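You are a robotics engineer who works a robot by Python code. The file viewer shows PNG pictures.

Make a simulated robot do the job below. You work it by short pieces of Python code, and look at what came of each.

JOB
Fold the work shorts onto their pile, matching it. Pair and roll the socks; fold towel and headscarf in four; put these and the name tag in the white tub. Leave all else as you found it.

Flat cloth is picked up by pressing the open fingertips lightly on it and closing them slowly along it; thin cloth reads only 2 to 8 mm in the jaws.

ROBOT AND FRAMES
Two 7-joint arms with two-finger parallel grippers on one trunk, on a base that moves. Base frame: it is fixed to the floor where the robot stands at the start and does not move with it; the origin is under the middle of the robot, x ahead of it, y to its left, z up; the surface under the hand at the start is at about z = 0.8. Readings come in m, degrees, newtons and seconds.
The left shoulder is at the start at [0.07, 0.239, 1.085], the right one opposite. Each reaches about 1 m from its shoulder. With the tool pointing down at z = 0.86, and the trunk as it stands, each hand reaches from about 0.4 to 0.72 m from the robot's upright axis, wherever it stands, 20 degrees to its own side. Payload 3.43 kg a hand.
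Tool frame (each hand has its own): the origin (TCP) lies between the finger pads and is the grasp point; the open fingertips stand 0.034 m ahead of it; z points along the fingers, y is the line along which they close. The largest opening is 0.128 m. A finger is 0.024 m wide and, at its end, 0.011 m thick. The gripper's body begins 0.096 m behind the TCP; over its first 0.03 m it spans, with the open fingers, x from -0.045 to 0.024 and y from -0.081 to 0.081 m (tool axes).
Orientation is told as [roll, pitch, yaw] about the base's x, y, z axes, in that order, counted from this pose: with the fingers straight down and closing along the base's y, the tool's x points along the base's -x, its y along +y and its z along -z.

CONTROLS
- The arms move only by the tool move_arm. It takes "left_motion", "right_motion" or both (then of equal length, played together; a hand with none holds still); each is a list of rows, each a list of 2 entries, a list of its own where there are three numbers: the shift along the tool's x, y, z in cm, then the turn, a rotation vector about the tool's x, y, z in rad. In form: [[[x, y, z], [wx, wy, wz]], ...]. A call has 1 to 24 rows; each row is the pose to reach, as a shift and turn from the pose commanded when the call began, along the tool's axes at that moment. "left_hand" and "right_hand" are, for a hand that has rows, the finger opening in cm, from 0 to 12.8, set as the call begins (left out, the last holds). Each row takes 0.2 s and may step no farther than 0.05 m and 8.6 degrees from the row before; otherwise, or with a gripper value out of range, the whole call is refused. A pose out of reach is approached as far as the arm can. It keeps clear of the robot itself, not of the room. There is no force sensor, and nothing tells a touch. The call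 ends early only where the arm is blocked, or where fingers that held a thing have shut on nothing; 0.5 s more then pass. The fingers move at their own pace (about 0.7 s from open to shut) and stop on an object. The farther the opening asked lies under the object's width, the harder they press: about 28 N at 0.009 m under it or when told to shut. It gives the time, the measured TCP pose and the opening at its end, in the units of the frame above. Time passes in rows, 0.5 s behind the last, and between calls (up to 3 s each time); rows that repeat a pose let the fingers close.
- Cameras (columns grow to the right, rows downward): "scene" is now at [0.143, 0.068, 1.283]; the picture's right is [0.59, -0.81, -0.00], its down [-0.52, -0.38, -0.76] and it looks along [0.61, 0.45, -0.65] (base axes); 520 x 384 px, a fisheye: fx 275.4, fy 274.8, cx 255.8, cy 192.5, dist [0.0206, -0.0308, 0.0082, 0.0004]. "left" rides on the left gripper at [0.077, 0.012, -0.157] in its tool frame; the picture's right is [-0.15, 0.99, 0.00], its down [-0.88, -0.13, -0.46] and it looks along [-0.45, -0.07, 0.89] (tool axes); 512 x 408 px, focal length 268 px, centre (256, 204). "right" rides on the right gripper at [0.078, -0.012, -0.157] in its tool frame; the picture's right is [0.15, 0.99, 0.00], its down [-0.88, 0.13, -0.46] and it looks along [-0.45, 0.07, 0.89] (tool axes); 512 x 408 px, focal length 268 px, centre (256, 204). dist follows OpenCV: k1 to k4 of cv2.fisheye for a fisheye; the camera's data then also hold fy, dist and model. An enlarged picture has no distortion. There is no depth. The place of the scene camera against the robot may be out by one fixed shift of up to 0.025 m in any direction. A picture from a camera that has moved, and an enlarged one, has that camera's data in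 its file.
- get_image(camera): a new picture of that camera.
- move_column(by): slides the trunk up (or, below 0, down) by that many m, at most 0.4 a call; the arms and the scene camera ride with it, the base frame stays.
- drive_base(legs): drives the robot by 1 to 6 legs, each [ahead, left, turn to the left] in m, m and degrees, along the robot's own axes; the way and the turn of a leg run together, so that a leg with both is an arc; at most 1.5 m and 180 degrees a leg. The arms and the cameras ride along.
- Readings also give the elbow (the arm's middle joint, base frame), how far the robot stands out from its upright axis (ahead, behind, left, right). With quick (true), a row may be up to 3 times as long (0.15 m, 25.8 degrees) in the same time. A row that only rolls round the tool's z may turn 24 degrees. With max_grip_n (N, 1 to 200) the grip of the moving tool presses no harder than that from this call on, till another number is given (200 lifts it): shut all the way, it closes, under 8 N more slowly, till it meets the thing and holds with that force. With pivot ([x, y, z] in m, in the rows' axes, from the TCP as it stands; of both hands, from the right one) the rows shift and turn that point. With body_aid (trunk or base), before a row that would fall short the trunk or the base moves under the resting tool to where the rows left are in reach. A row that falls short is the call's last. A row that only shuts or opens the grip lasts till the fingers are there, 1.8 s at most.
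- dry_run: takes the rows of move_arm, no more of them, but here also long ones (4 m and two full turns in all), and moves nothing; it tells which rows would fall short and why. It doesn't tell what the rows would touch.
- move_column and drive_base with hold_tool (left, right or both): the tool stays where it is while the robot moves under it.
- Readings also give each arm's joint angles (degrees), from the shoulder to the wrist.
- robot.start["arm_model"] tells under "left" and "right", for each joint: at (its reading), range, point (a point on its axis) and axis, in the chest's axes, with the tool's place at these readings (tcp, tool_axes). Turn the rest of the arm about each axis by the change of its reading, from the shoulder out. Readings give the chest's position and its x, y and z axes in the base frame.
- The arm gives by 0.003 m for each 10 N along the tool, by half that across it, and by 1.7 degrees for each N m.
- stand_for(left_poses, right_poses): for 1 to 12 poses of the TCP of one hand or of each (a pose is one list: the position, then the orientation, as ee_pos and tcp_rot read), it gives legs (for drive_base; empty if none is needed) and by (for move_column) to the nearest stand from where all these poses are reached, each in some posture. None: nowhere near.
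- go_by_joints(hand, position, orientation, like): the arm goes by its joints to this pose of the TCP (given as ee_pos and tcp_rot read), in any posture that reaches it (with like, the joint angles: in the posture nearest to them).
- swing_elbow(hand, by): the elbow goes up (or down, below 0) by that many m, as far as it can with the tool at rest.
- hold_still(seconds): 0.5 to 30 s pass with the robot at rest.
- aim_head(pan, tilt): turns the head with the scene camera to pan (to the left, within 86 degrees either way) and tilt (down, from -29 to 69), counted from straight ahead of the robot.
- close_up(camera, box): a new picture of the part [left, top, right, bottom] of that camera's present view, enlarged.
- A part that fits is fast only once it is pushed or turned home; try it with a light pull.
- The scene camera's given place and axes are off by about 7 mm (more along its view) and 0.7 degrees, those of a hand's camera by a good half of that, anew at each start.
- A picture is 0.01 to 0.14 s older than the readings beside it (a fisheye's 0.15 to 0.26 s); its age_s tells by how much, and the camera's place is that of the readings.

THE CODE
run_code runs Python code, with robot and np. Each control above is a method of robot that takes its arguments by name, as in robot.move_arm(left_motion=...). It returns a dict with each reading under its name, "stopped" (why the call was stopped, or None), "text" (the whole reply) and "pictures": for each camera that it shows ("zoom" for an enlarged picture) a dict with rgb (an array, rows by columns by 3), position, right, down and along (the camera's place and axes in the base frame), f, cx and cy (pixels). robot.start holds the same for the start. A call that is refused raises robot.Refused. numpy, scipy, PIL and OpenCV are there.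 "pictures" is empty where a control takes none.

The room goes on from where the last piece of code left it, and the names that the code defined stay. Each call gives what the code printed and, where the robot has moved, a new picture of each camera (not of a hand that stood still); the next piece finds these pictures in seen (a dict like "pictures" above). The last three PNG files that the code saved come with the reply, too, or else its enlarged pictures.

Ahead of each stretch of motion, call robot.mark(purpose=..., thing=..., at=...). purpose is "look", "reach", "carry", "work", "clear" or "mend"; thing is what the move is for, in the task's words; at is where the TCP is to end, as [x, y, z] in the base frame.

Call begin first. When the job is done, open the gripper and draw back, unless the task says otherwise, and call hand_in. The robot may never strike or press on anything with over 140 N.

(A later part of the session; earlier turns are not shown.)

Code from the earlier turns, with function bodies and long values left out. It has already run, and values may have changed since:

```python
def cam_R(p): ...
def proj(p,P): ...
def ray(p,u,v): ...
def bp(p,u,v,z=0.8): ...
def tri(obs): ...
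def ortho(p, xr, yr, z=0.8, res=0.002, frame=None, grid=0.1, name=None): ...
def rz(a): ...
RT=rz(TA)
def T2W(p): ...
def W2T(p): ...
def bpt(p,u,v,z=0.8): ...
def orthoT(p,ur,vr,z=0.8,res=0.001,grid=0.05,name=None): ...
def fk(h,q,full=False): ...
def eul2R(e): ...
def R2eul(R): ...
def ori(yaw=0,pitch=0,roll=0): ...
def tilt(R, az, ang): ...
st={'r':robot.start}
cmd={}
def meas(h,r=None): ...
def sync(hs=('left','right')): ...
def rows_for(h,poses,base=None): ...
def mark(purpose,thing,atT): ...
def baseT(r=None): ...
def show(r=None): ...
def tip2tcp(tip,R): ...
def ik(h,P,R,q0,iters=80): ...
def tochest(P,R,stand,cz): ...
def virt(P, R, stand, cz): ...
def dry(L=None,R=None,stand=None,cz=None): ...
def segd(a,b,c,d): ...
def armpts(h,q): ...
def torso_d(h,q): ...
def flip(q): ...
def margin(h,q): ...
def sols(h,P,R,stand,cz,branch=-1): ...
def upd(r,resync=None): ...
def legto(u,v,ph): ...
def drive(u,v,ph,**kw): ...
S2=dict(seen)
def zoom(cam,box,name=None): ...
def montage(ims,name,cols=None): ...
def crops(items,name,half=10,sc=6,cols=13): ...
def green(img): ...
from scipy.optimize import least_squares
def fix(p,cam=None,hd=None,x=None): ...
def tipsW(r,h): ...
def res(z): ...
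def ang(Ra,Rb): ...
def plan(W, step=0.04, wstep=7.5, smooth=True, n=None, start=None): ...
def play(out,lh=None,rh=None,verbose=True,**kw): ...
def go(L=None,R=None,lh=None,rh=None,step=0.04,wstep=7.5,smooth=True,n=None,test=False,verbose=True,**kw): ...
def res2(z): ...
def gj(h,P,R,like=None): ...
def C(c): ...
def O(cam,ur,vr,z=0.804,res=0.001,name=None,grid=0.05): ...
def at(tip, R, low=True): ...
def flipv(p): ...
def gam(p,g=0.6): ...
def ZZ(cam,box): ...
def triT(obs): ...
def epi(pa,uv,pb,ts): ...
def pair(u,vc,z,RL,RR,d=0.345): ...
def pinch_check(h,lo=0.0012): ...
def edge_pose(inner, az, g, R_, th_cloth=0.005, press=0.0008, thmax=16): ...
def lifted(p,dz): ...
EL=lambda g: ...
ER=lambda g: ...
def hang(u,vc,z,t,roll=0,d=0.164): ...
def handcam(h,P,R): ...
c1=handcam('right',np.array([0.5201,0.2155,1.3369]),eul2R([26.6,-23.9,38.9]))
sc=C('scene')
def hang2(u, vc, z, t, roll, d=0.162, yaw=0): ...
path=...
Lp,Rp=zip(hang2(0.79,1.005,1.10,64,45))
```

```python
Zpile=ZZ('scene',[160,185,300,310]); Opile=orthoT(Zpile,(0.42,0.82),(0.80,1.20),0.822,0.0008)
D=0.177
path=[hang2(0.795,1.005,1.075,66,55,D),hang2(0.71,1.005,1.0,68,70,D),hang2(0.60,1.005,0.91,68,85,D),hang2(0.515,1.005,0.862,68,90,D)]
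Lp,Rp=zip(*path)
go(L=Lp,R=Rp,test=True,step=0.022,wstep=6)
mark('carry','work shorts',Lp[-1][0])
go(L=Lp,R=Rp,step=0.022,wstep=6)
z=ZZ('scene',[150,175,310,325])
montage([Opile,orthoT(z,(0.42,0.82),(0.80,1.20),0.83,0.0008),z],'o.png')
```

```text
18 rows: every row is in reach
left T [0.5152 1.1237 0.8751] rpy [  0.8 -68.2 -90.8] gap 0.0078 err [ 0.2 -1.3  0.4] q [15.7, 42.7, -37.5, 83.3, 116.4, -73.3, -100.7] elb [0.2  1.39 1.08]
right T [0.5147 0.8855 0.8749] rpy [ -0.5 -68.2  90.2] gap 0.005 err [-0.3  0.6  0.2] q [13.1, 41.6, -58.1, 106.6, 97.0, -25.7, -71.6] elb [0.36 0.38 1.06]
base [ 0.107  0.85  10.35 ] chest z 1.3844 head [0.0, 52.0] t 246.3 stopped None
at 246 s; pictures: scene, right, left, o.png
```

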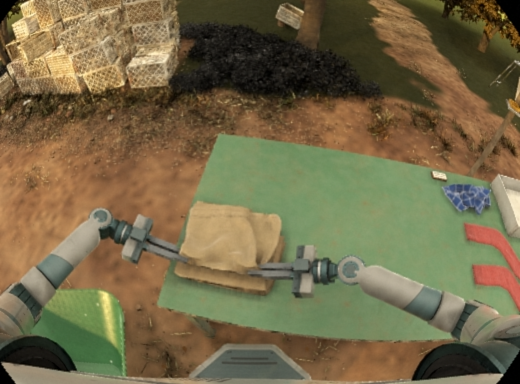

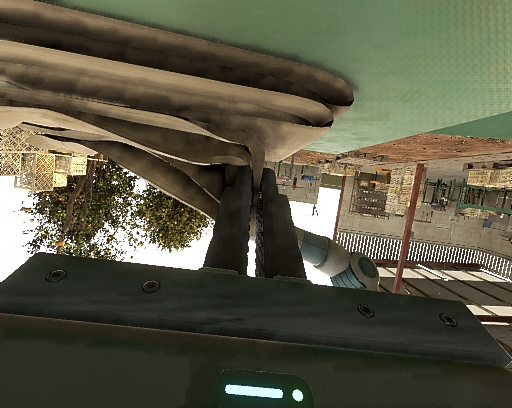

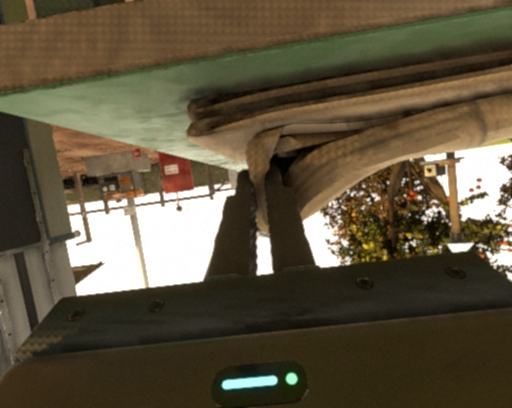

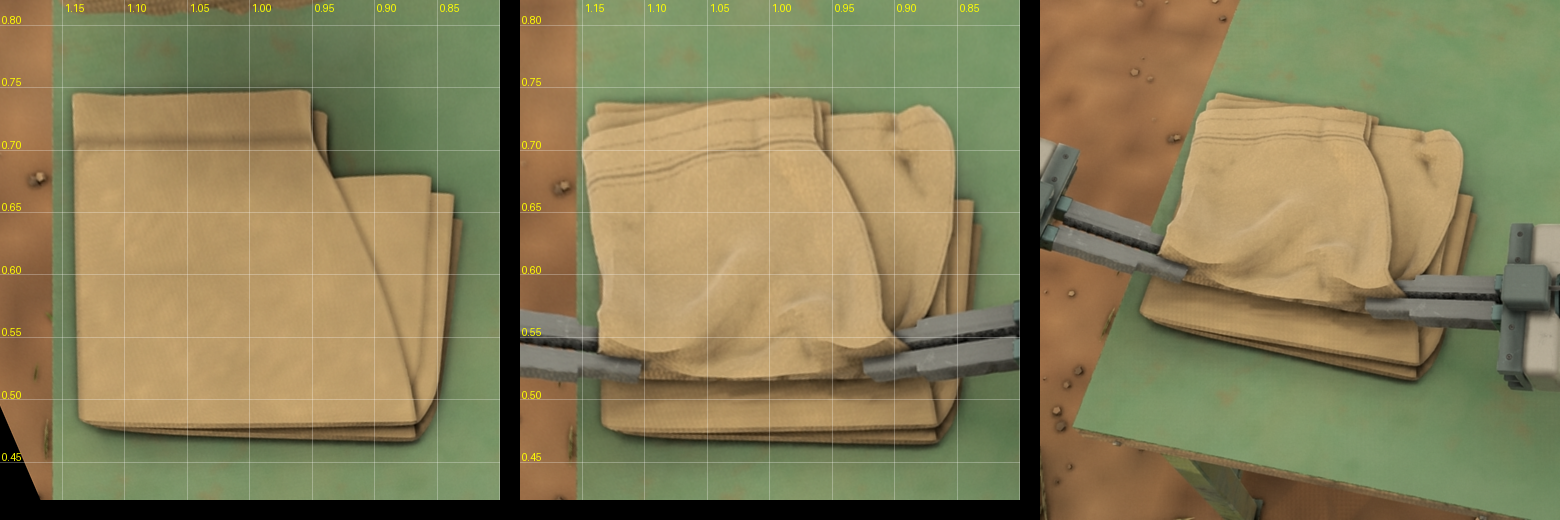

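```python
path=[hang2(0.503,1.002,0.858,66,55,D,-1),hang2(0.497,1.001,0.846,63,20,D,-2)]
Lp,Rp=zip(*path)
go(L=Lp,R=Rp,test=True,step=0.01,wstep=7)
mark('carry','work shorts',Lp[-1][0])
go(L=Lp,R=Rp,step=0.01,wstep=7)
z=ZZ('scene',[150,175,310,325])
montage([Opile,orthoT(z,(0.42,0.82),(0.80,1.20),0.83,0.0008),z],'o.png')
```

```text
11 rows: every row is in reach
left T [0.5011 1.1186 0.8622] rpy [-61.5 -18.3 -11.3] gap 0.0073 err [-0.  -1.1  0.8] q [20.9, 47.8, -50.6, 86.9, 118.3, -64.9, -31.4] elb [0.21 1.41 1.11]
right T [0.4925 0.8823 0.862 ] rpy [ 61.6 -18.2   7. ] gap 0.005 err [-0.4  0.   0.6] q [10.4, 41.9, -58.4, 110.9, 75.5, -25.1, 17.9] elb [0.34 0.38 1.06]
base [ 0.107  0.85  10.35 ] chest z 1.3844 head [0.0, 52.0] t 252.4 stopped None
at 253 s; pictures: scene, right, left, o.png
```

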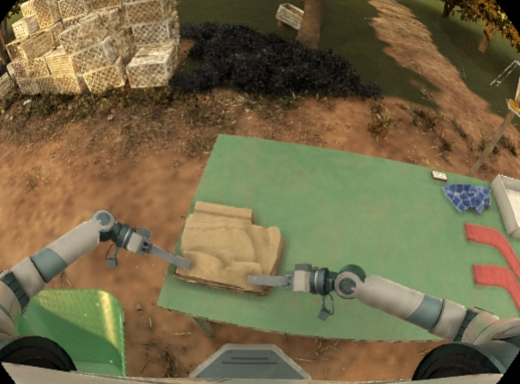

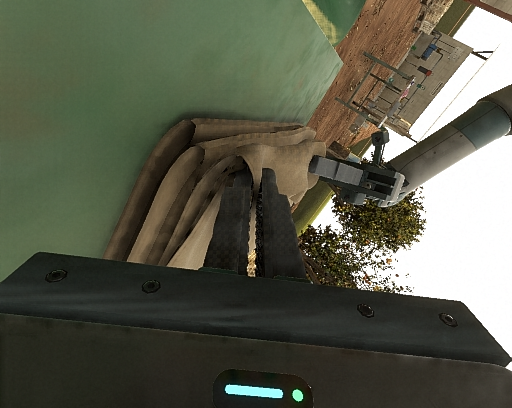

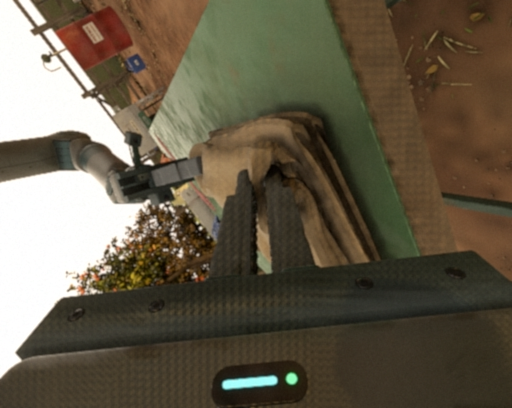

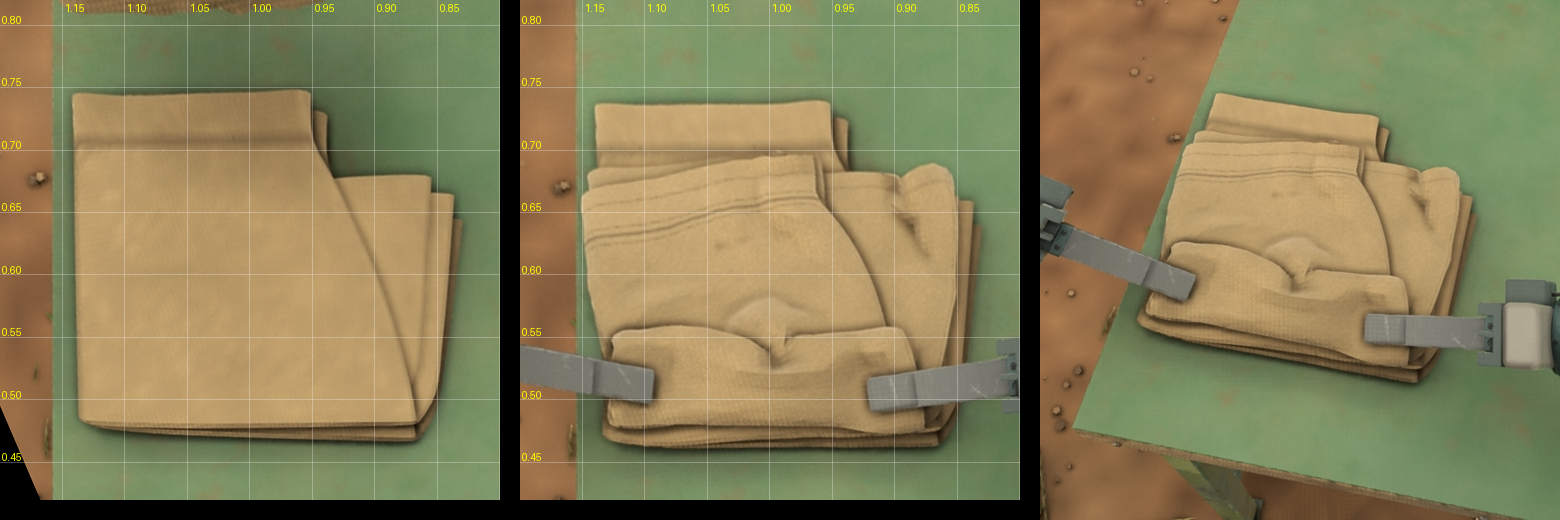

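```python
path=[hang2(0.56,1.001,0.96,63,20,D,-2),hang2(0.70,1.001,1.085,63,20,D,-2),hang2(0.785,1.001,1.085,63,20,D,-2)]
Lp,Rp=zip(*path)
go(L=Lp,R=Rp,test=True,step=0.03)
mark('mend','work shorts',Lp[-1][0])
go(L=Lp,R=Rp,step=0.03)
z1=ZZ('left',[180,0,512,300])
path=[hang2(0.70,1.001,1.005,63,20,D,-2),hang2(0.60,1.001,0.915,63,20,D,-2),hang2(0.53,1.001,0.868,63,20,D,-2)]
Lp,Rp=zip(*path)
mark('carry','work shorts',Lp[-1][0])
go(L=Lp,R=Rp,step=0.022)
z=ZZ('scene',[150,175,310,325])
montage([z1,orthoT(z,(0.42,0.82),(0.80,1.20),0.83,0.0008),z],'o.png')
```

```text
14 rows: every row is in reach
left T [0.7894 1.1188 1.1005] rpy [-61.5 -17.8 -11.4] gap 0.0071 err [ 0.2 -1.   0.1] q [61.8, 27.1, -51.1, 51.2, 118.1, -88.7, -17.3] elb [0.45 1.33 1.22]
right T [0.781  0.8808 1.1001] rpy [ 61.7 -18.    7.2] gap 0.005 err [ 0.2 -1.4 -0.3] q [45.4, 36.5, -45.4, 93.0, 98.6, -55.2, 21.2] elb [0.53 0.44 1.15]
base [ 0.107  0.85  10.35 ] chest z 1.3848 head [0.0, 52.0] t 259.9 stopped None
left T [0.5338 1.119  0.8834] rpy [-61.6 -17.9 -11.4] gap 0.0071 err [-0.3 -0.7 -0. ] q [24.7, 46.0, -49.7, 85.1, 117.6, -67.8, -27.9] elb [0.23 1.41 1.11]
right T [0.5255 0.8815 0.8834] rpy [ 61.7 -18.    7. ] gap 0.005 err [-0.3 -0.8 -0. ] q [11.6, 41.0, -53.4, 110.6, 78.8, -30.6, 17.1] elb [0.35 0.38 1.06]
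base [ 0.107  0.85  10.35 ] chest z 1.3842 head [0.0, 52.0] t 263.8 stopped None
at 264 s; pictures: scene, right, left, o.png
```

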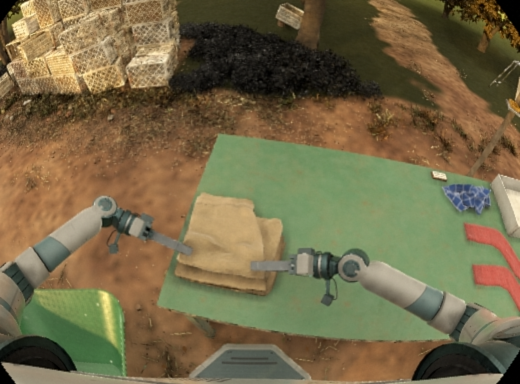

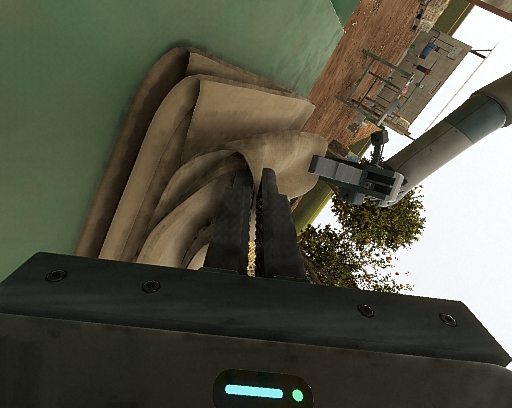

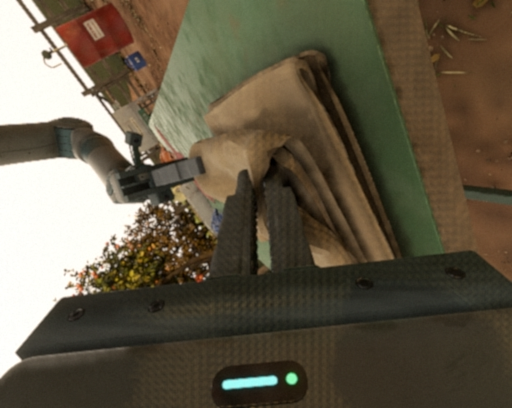

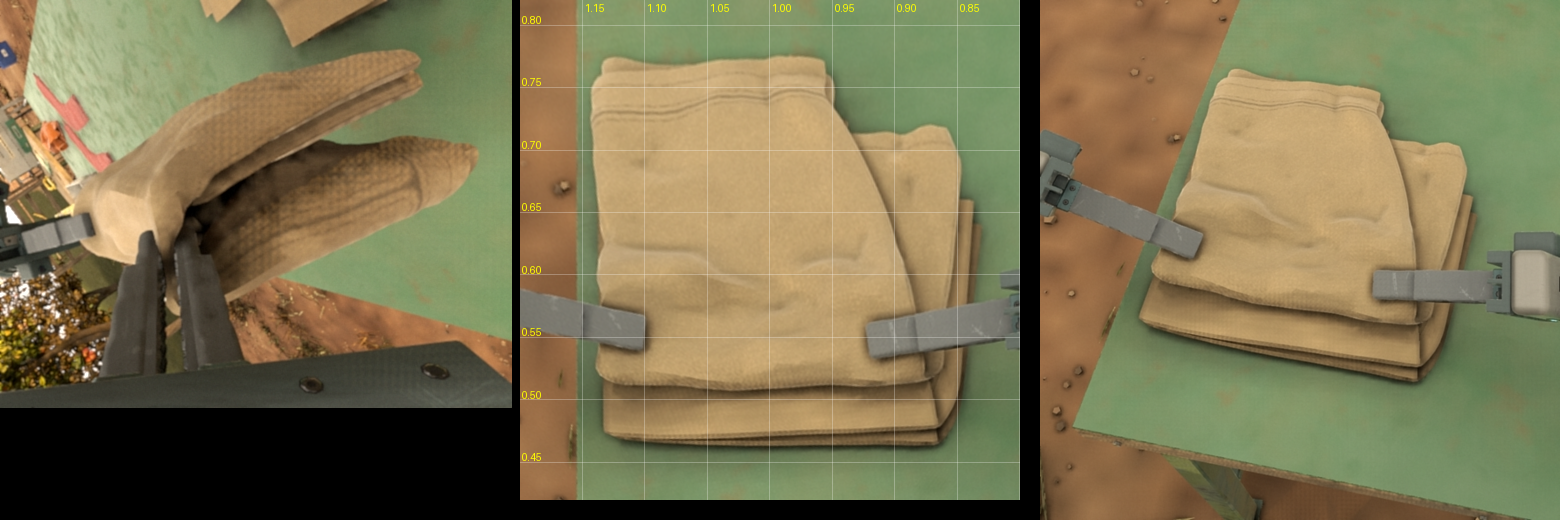

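```python
path=[hang2(0.512,1.001,0.856,63,20,D,-1.5),hang2(0.501,1.001,0.847,63,20,D,-1.5)]
Lp,Rp=zip(*path)
mark('carry','work shorts',Lp[-1][0])
go(L=Lp,R=Rp,step=0.01)
z=ZZ('scene',[150,175,310,325])
montage([Opile,orthoT(z,(0.42,0.82),(0.80,1.20),0.832,0.0008),z],'o.png')
```

```text
left T [0.5046 1.1193 0.8631] rpy [-61.6 -17.9 -10.8] gap 0.0071 err [ 0.5 -0.5  0.7] q [20.4, 47.2, -49.1, 86.6, 117.5, -65.6, -30.4] elb [0.21 1.41 1.1 ]
right T [0.4981 0.8816 0.8627] rpy [ 61.7 -17.9   7.6] gap 0.005 err [ 0.2 -0.7  0.3] q [8.8, 40.7, -54.6, 110.1, 78.3, -28.6, 14.3] elb [0.33 0.38 1.05]
base [ 0.107  0.85  10.35 ] chest z 1.3842 head [0.0, 52.0] t 265.4 stopped None
at 266 s; pictures: scene, right, left, o.png
```

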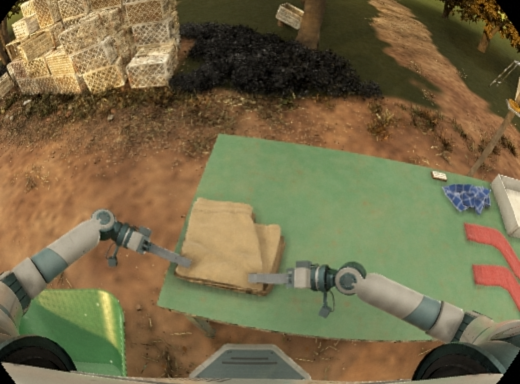

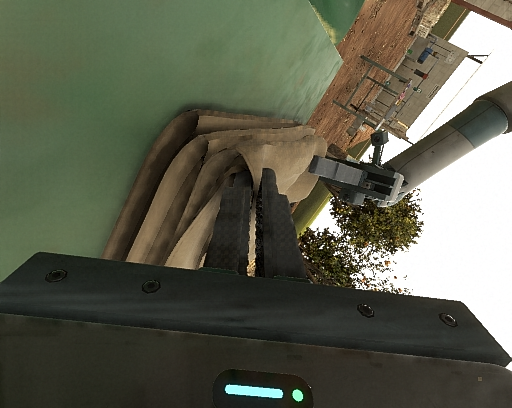

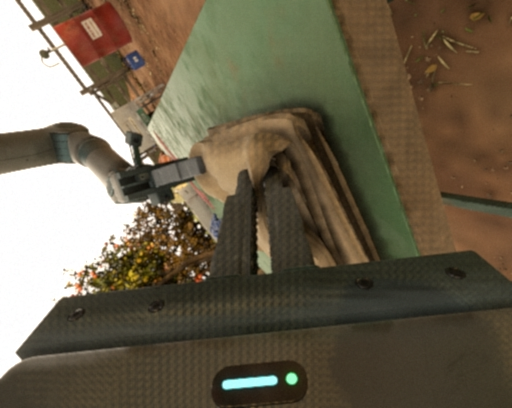

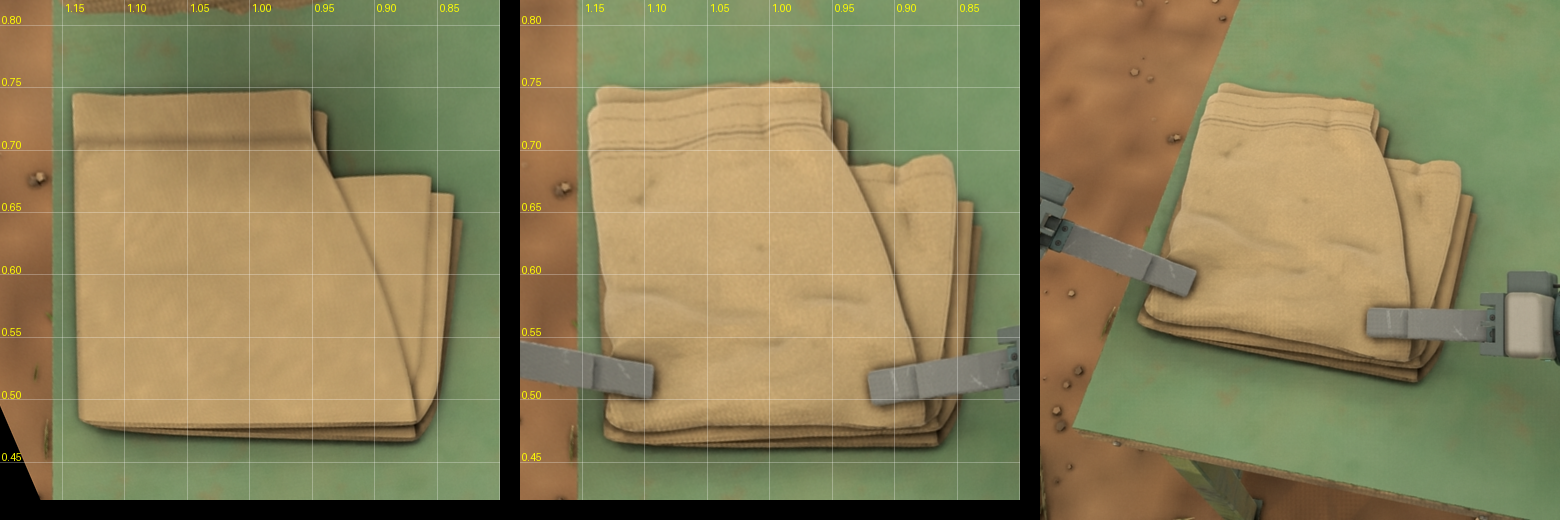

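```python
def out_path(h,side):
    P,R=cmd[h]; y=R[:,1]*np.sign(R[2,1]); p1=P+y*0.006; p2=p1-R[:,2]*0.02+[0,side*0.035,0]
    return [(p1,R,0.003),(p2,R,0.018)]
Lp=out_path('left',1); Rp=out_path('right',-1)
Lp+=[at((0.55,1.20,0.97),tilt(ori(-10),-90,35))]; Rp+=[at((0.55,0.76,0.97),tilt(ori(10),90,30))]
go(L=Lp,R=Rp,test=True)
mark('clear','work shorts',Lp[-1][0])
go(L=Lp,R=Rp,lh=2.0,rh=1.8)
z=ZZ('scene',[150,175,310,325])
montage([Opile,orthoT(z,(0.42,0.82),(0.80,1.20),0.832,0.0008),z],'o.png')
```

```text
10 rows: every row is in reach
left T [0.5493 1.2194 0.9986] rpy [-34.6  -5.9  -8.2] gap 0.0202 err [-0.7 -0.1  0.7] q [40.3, 60.7, -52.9, 104.9, 98.7, -72.8, 11.2] elb [0.23 1.48 1.22]
right T [0.5496 0.743  0.9993] rpy [29.9 -4.8  8.6] gap 0.0181 err [-0.4 -0.  -0.1] q [27.1, 55.3, -46.9, 132.9, 67.4, -71.6, 61.1] elb [0.42 0.31 1.16]
base [ 0.107  0.85  10.35 ] chest z 1.3848 head [0.0, 52.0] t 272.2 stopped None
at 272 s; pictures: scene, right, left, o.png
```

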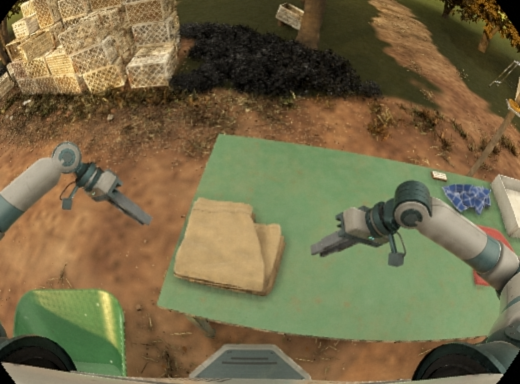

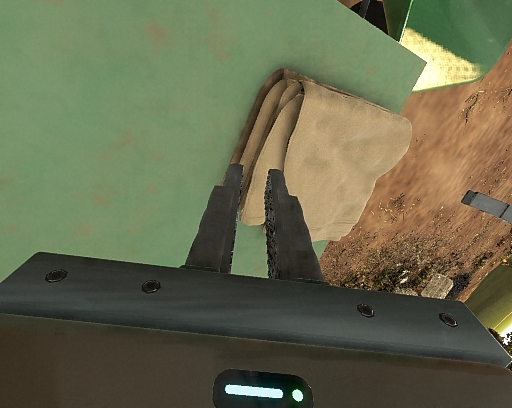

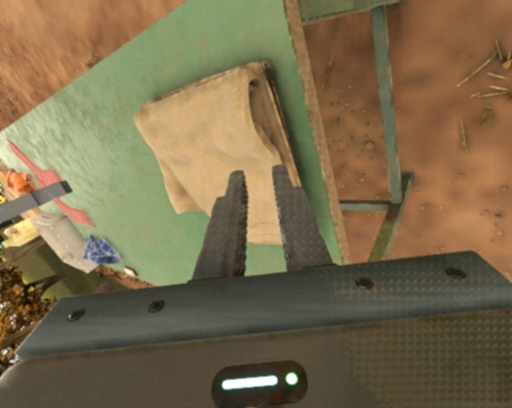

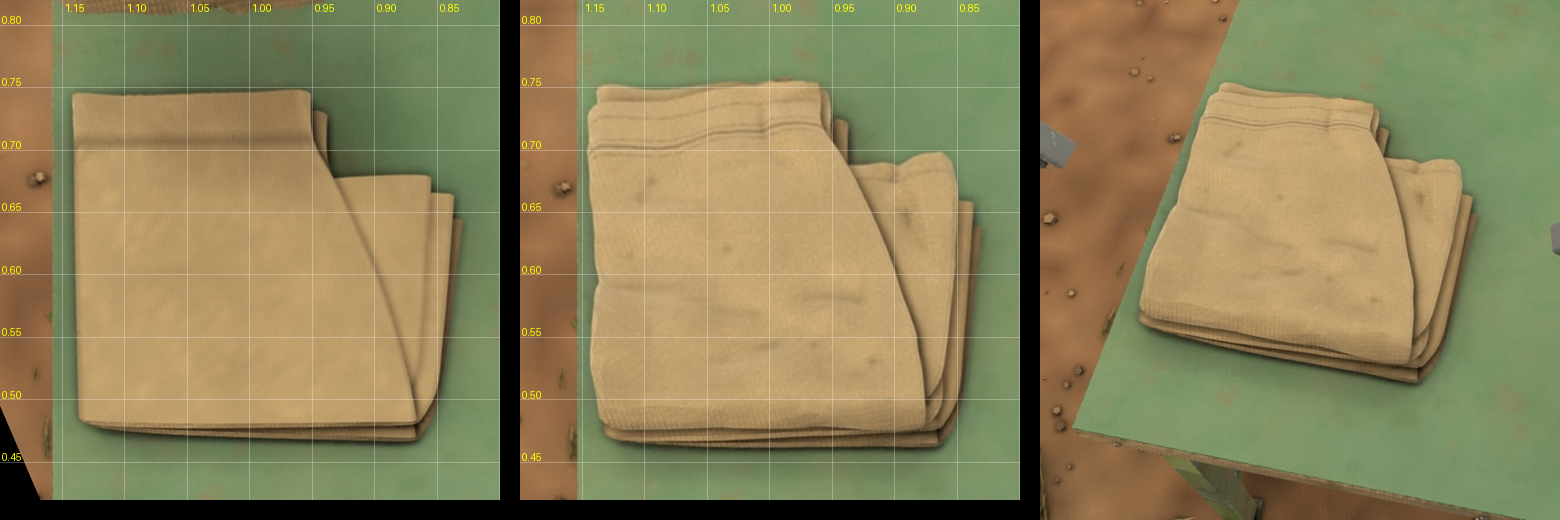

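```python
mark('reach','socks',(0.6,0.25,1.0))
drive(0.10,-0.03,0); show()
z=ZZ('scene',[170,170,350,320])
Osock=orthoT(z,(0.38,0.9),(-0.32,0.18),0.804,0.0007)
montage([z,Osock],'o.png')
```

```text
left T [0.5999 0.2457 0.9979] rpy [-34.6  -5.9 -18.8] gap 0.0202 err [0. 0. 0.] q [40.3, 60.6, -52.9, 104.8, 98.7, -72.8, 11.2] elb [0.34 0.56 1.22]
right T [ 0.5123 -0.2223  0.9996] rpy [29.8 -4.8 -2. ] gap 0.0181 err [0. 0. 0.] q [27.0, 55.3, -46.9, 133.0, 67.4, -71.7, 61.2] elb [ 0.3  -0.62  1.16]
base [ 0.095 -0.044 -0.25 ] chest z 1.3847 head [0.0, 52.0] t 277.0 stopped None
at 277 s; pictures: scene, right, left, o.png
```

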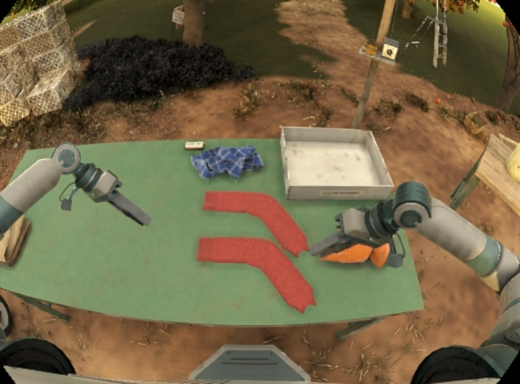

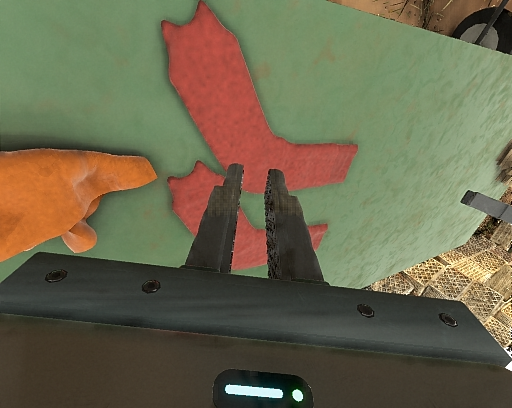

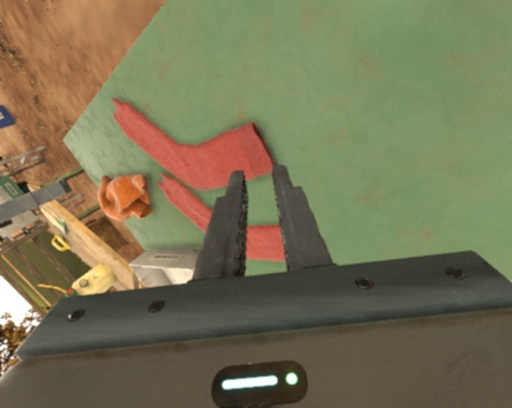

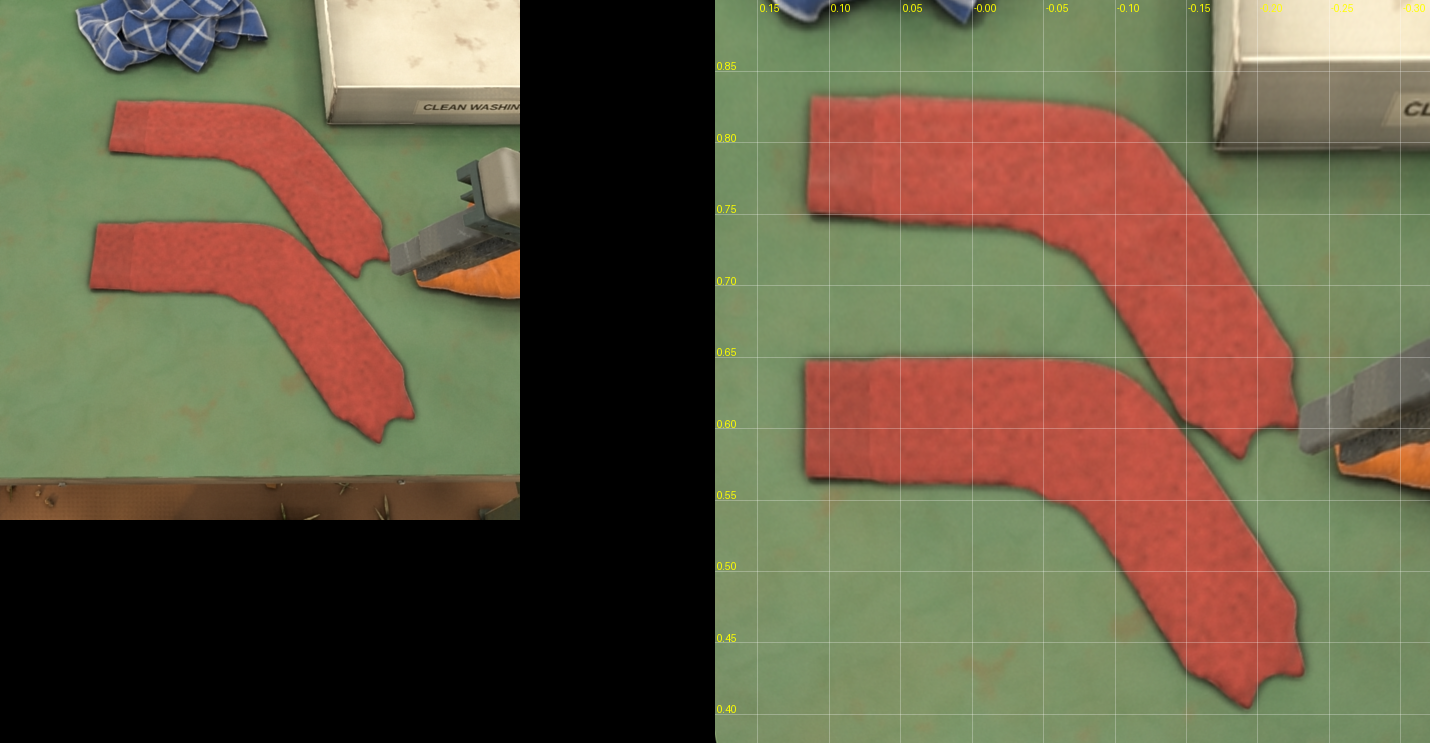

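```python
def edge_grab(spec,g,th=0.003,pre=None,hover=0.03):
    # spec: {hand:(inner,az,R)}; reach down with opening g
    W={}
    for h,(inner,az,R_) in spec.items():
        p=edge_pose(inner,az,g,R_,th); W[h]=(pre[h] if pre else [])+[lifted(p,hover),p+(0.012,)]
    return W
def edge_close(spec,g,th=0.003,slow=False,gend=0.006):
    kw={('lh' if h=='left' else 'rh'):0 for h in spec}
    if slow:
        gs=np.maximum(g-0.003*np.arange(1,int((g-0.01)/0.003)+1)-0.001,0.012)
        play({h:[edge_pose(*s[:2],x,s[2],th) for x in gs] for h,s in spec.items()},max_grip_n=7.9,verbose=False,**kw)
        play({h:[cmd[h]] for h in spec},max_grip_n=30,**kw)
    else:
        gs=[g-(g-gend)*f for f in(0.5,0.9,1.0)]
        play({h:[edge_pose(*s[:2],x,s[2],th,thmax=8) for x in gs] for h,s in spec.items()},max_grip_n=30,**kw)
    for h in spec: pinch_check(h)
spec={'left':((0.791,0.082),-90,ori(0)),'right':((0.626,-0.189),29,ori(119))}
W=edge_grab(spec,0.04,pre={'left':[at((0.75,0.14,0.90),tilt(ori(-3),-90,12))],'right':[at((0.59,-0.205,0.90),tilt(ori(85),50,10))]})
go(L=W['left'],R=W['right'],test=True)
mark('reach','socks',W['left'][-1][0])
go(L=W['left'],R=W['right'],lh=4,rh=4)
z1=[ZZ('left',[170,90,350,230]),ZZ('right',[170,90,350,230])]
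mark('work','socks',W['left'][-1][0])
edge_close(spec,0.04)
montage(z1+[ZZ('left',[170,90,350,230]),ZZ('right',[170,90,350,230])],'z1.png',2)
```

```text
20 rows: every row is in reach
left T [0.7911 0.1025 0.8358] rpy [-3.4 -0.1  0.1] gap 0.0401 err [ 0.1 -1.7  0.4] q [55.1, 18.5, -71.2, 59.9, 60.8, -76.5, 38.8] elb [0.52 0.3  1.16]
right T [ 0.6066 -0.2009  0.8357] rpy [ -3.7   0.  119. ] gap 0.0399 err [-0.1 -1.2  0.3] q [48.3, 35.4, -82.3, 103.2, 50.6, -78.5, -50.6] elb [ 0.44 -0.5   1.14]
base [ 0.095 -0.044 -0.25 ] chest z 1.3848 head [0.0, 52.0] t 281.4 stopped None
left T [0.7918 0.0882 0.8358] rpy [-7.8  0.   0.1] gap 0.0027 err [ 0.8 -1.5  1. ] q [54.2, 18.2, -69.1, 59.3, 63.1, -74.6, 36.8] elb [0.51 0.3  1.15]
right T [ 0.6192 -0.1942  0.8358] rpy [ -8.1  -0.3 119.2] gap 0.0025 err [-0.1 -1.4  1. ] q [47.5, 35.8, -81.7, 103.5, 47.5, -74.9, -50.4] elb [ 0.44 -0.51  1.14]
base [ 0.095 -0.044 -0.25 ] chest z 1.3847 head [0.0, 52.0] t 282.5 stopped None
left gap 0.0027
right gap 0.0025
at 283 s; pictures: scene, right, left, z1.png
```

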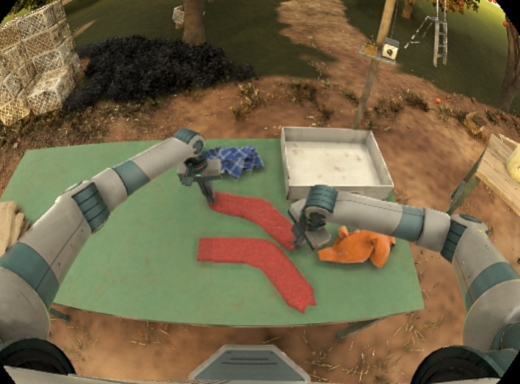

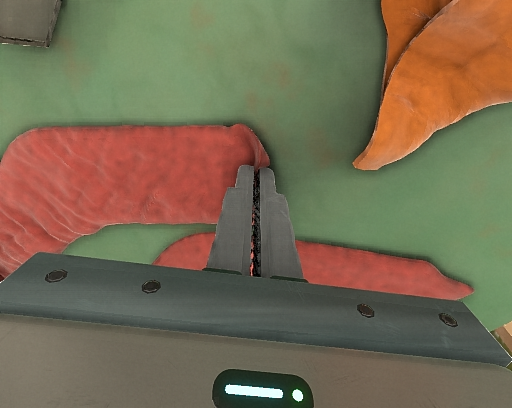

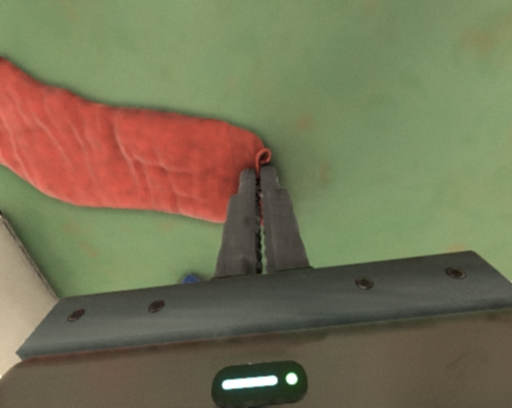

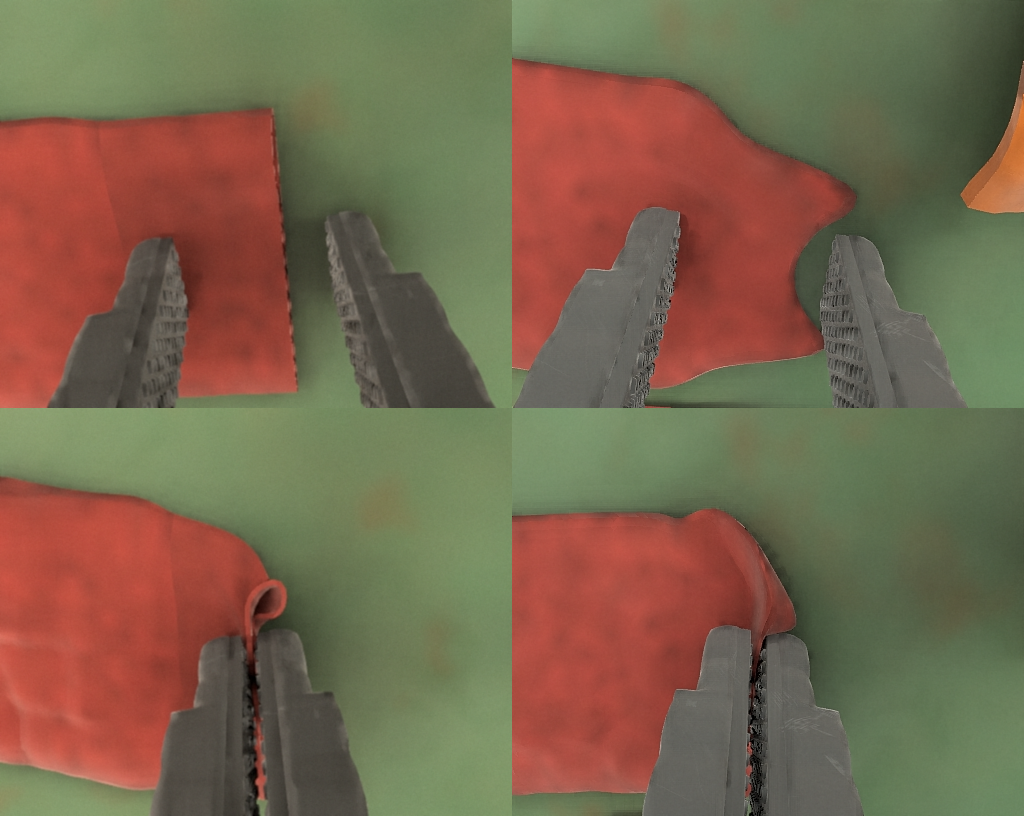

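```python
def EE(p,az,t,yaw): return at(p,tilt(ori(yaw),az,t))
Lp=[EE((0.765,0.086,0.85),-90,15,0),EE((0.68,0.088,0.875),-90,25,0),EE((0.607,0.088,0.813),-90,35,0)]
Rp=[EE((0.597,-0.192,0.85),29,12,119),EE((0.52,-0.195,0.875),29,18,119),EE((0.448,-0.197,0.813),29,25,119)]
go(L=Lp,R=Rp,test=True,step=0.022)
mark('carry','socks',Lp[-1][0])
go(L=Lp,R=Rp,step=0.022)
z=ZZ('scene',[170,200,350,340])
montage([z,orthoT(z,(0.38,0.72),(-0.30,0.16),0.806,0.0007),ZZ('right',[60,20,400,260])],'o.png')
```

```text
12 rows: every row is in reach
left T [0.6069 0.1065 0.8411] rpy [-34.7   0.    0.2] gap 0.0027 err [-0.1 -1.   0.2] q [31.1, 41.9, -58.6, 96.9, 75.7, -58.3, 36.7] elb [0.36 0.46 1.11]
right T [ 0.4356 -0.2048  0.8438] rpy [-25.1   0.2 119. ] gap 0.0023 err [ 0.1 -0.8 -0. ] q [27.4, 49.1, -88.2, 133.0, 6.8, -72.2, -29.0] elb [ 0.3  -0.58  1.12]
base [ 0.095 -0.044 -0.25 ] chest z 1.3853 head [0.0, 52.0] t 285.5 stopped None
at 286 s; pictures: scene, right, left, o.png
```

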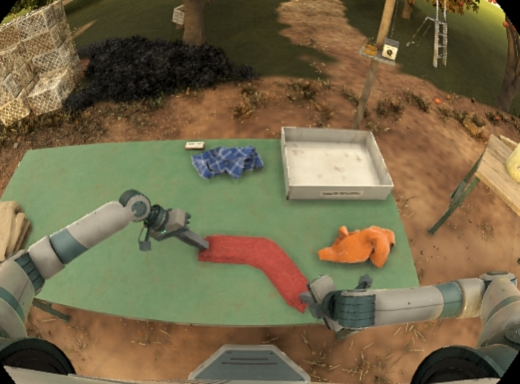

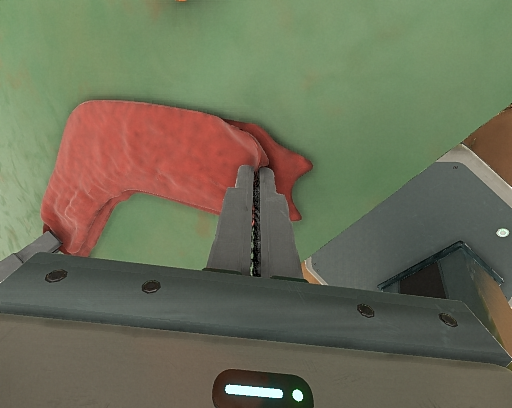

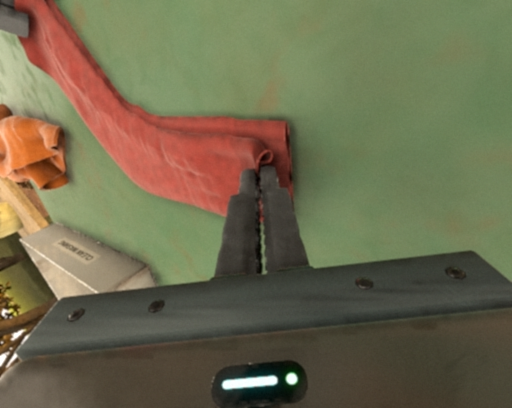

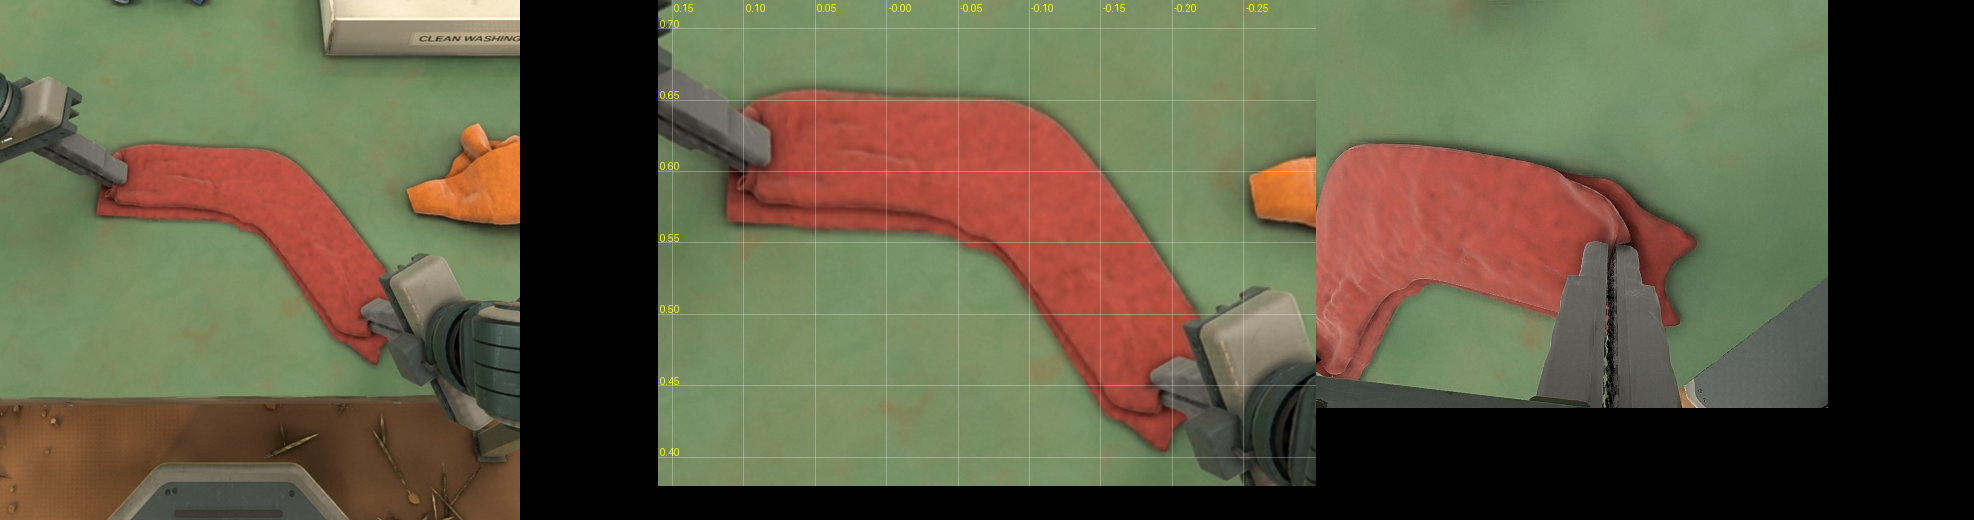

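```python
spec={'right':((0.457,-0.192),29,ori(119))}
p=edge_pose(*spec['right'][:2],0.046,spec['right'][2],0.005)
Lp=[EE((0.602,0.10,0.819),-90,35,0)+(0.006,),EE((0.602,0.135,0.845),-90,35,0),EE((0.60,0.16,0.90),-90,35,0)]
Rp=[EE((0.440,-0.2015,0.817),29,15,119),lifted(p,0.008),p+(0.006,)]
mark('reach','socks',p[0])
go(L=Lp,R=Rp,lh=2.0,rh=4.6)
z1=ZZ('right',[170,90,350,230])
mark('work','socks',p[0])
edge_close(spec,0.046,th=0.005,slow=True)
z=ZZ('scene',[170,200,350,340])
montage([z1,ZZ('right',[170,90,350,230]),z],'o.png')
```

```text
left T [0.5997 0.1784 0.9284] rpy [-34.7   0.1   0.2] gap 0.0197 err [-0.3 -1.1  0.5] q [33.9, 53.7, -54.8, 106.7, 84.6, -62.6, 37.0] elb [0.34 0.53 1.17]
right T [ 0.4344 -0.2053  0.8376] rpy [ -5.5   0.2 119. ] gap 0.0454 err [ 0.2 -0.6  1.2] q [35.8, 42.7, -86.9, 128.1, 33.1, -84.7, -33.7] elb [ 0.36 -0.55  1.11]
base [ 0.095 -0.044 -0.25 ] chest z 1.3844 head [0.0, 52.0] t 287.3 stopped None
left T [0.5997 0.1785 0.9284] rpy [-34.7   0.1   0.2] gap 0.0197 err [-0.3 -1.   0.5] q [33.9, 53.7, -54.8, 106.6, 84.7, -62.6, 36.8] elb [0.34 0.53 1.17]
right T [ 0.4445 -0.1998  0.8371] rpy [-1.520e+01  1.000e-01  1.188e+02] gap 0.0048 err [ 0.4 -0.6  1.2] q [32.5, 45.0, -87.1, 129.9, 21.5, -78.6, -32.2] elb [ 0.34 -0.56  1.11]
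base [ 0.095 -0.045 -0.25 ] chest z 1.3844 head [0.0, 52.0] t 290.7 stopped None
right gap 0.0048
at 291 s; pictures: scene, right, left, o.png
```

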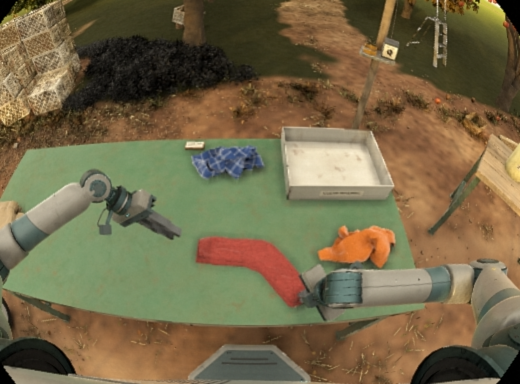

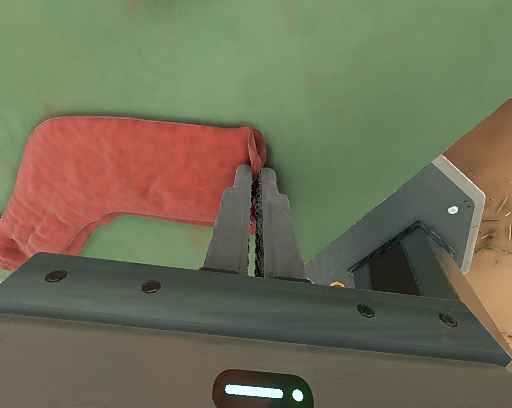

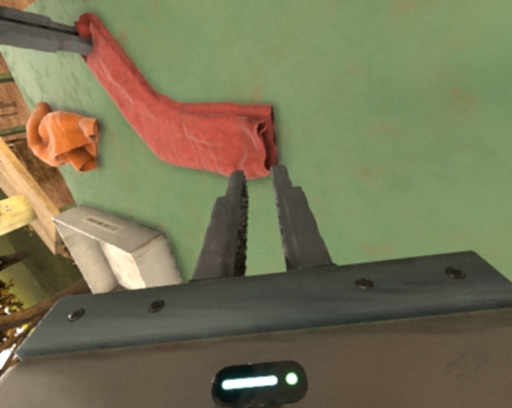

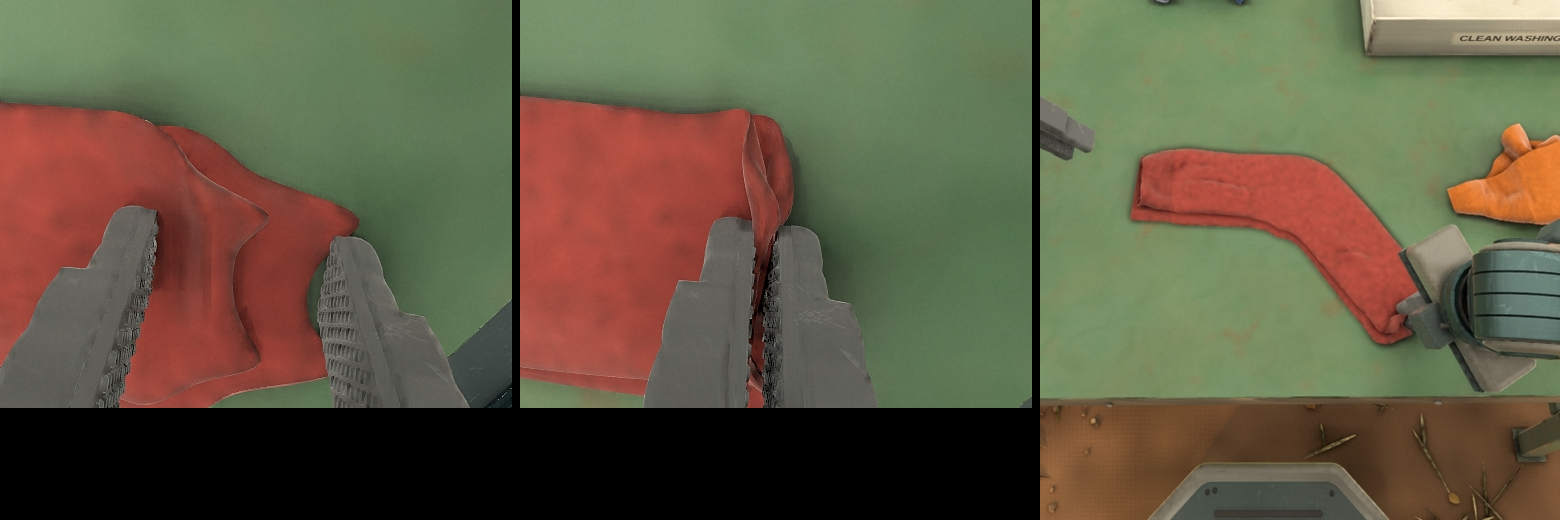

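```python
def chest2T(P,R):
    r=st['r']; A=np.array(r['chest axes']).T; return W2T(np.array(r['chest position'])+A@P),RT.T@A@R
def aligned(az,elev,dz):
    d=np.array([np.cos(np.radians(az))*np.cos(np.radians(elev)),np.sin(np.radians(az))*np.cos(np.radians(elev)),np.sin(np.radians(elev))])
    def f(x):
        P,R=fk('left',[x[0],x[1],x[2],x[3],0,0,0]); return np.r_[R[:,2]-d,(P[2]-dz)*3,(P[0]-0.56)*3]
    s_=least_squares(f,[60,40,-60,100]); return s_.x,s_.cost
for az in(-55,-62,-70):
  for dz in(-0.22,-0.28):
    x,c=aligned(az,0,dz); out=[]
    for q5,q7 in[(-162,-170),(162,170)]:
        P,R=chest2T(*fk('left',list(x)+[q5,0,q7])); out.append((np.degrees(np.arcsin(R[2,1])).round(),R[2,0].round(2)))
    print(az,dz,x.round(),round(c,5),'tip',(P+0.034*R[:,2]).round(3),'closing elev, cam z',out)
```

```text
-55 -0.22 [ 30.  58. -54. 123.] 0.0 tip [0.679 0.063 1.163] closing elev, cam z [(np.float64(29.0), np.float64(-0.87)), (np.float64(85.0), np.float64(-0.08))]
-55 -0.28 [ 25.  50. -54. 118.] 0.0 tip [0.679 0.021 1.103] closing elev, cam z [(np.float64(21.0), np.float64(-0.94)), (np.float64(77.0), np.float64(-0.23))]
-62 -0.22 [ 42.  52. -66. 120.] 0.0 tip [ 0.675 -0.008  1.163] closing elev, cam z [(np.float64(30.0), np.float64(-0.87)), (np.float64(86.0), np.float64(-0.07))]
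-62 -0.28 [ 35.  44. -65. 114.] 0.0 tip [ 0.675 -0.055  1.103] closing elev, cam z [(np.float64(22.0), np.float64(-0.93)), (np.float64(78.0), np.float64(-0.21))]
-70 -0.22 [ 51.  42. -76. 115.] 0.0 tip [ 0.671 -0.104  1.163] closing elev, cam z [(np.float64(31.0), np.float64(-0.86)), (np.float64(87.0), np.float64(-0.05))]
-70 -0.28 [ 45.  32. -75. 108.] 0.0 tip [ 0.67  -0.164  1.103] closing elev, cam z [(np.float64(23.0), np.float64(-0.92)), (np.float64(79.0), np.float64(-0.19))]
at 291 s; pictures: none, as the robot has not moved
```

```python
xa,_=aligned(-62,0,-0.26)
qA=list(xa)+[-159,0,-167]; PA,RA=chest2T(*fk('left',qA)); AX=RA[:,2]; tipA=PA+0.034*AX; print(np.round(qA),tipA.round(3),AX.round(3))
pre=tipA+0.075*AX
Rp=[at((0.50,-0.17,0.90),tilt(ori(119),29,8)),at((0.61,-0.12,1.04),ori(118)),at((pre[0],pre[1],1.17),ori(118))]
Lp=[EE((0.60,0.165,0.94),-90,40,0),EE((0.61,0.15,1.02),-80,55,0),EE((0.62,0.12,1.08),-70,68,0)]
go(L=Lp,R=Rp,test=True,step=0.03)
mark('work','socks',Rp[-1][0])
go(L=Lp,R=Rp,step=0.03,lh=4.6)
mark('reach','socks',PA)
gj('left',PA,RA,like=qA); show()
montage([ZZ('scene',[190,60,350,260]),ZZ('left',[100,0,412,280])],'z1.png')
```

```text
[  37.   47.  -65.  117. -159.    0. -167.] [ 0.675 -0.037  1.123] [ 0.464 -0.886 -0.001]
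16 rows: every row is in reach
left T [0.6097 0.1476 1.0929] rpy [-66.8 -18.6  12.2] gap 0.0458 err [ 0.5 -2.   0.2] q [19.8, 61.9, -36.4, 120.9, 105.1, -34.8, 20.3] elb [0.27 0.57 1.19]
right T [ 0.7096 -0.1054  1.2037] rpy [ -0.3  -0.  118.2] gap 0.0046 err [-0.3 -1.6 -0.3] q [88.2, 21.9, -78.3, 95.1, 89.0, -100.7, -45.6] elb [ 0.57 -0.41  1.38]
base [ 0.095 -0.044 -0.25 ] chest z 1.3834 head [0.0, 52.0] t 295.2 stopped None
left T [ 0.6595 -0.0082  1.1226] rpy [  89.8  -71.7 -152.2] gap 0.0458 err [ 0.1 -1.  -0.3] q [36.4, 46.6, -64.4, 117.7, -152.8, 1.2, -173.8] elb [0.37 0.49 1.14]
right T [ 0.7095 -0.1057  1.2037] rpy [ -0.3  -0.  118.2] gap 0.0046 err [-0.4 -1.9 -0.3] q [88.2, 21.9, -78.4, 95.2, 88.9, -100.7, -45.5] elb [ 0.57 -0.41  1.38]
base [ 0.095 -0.044 -0.25 ] chest z 1.3845 head [0.0, 52.0] t 302.9 stopped None
at 303 s; pictures: scene, right, left, z1.png
```

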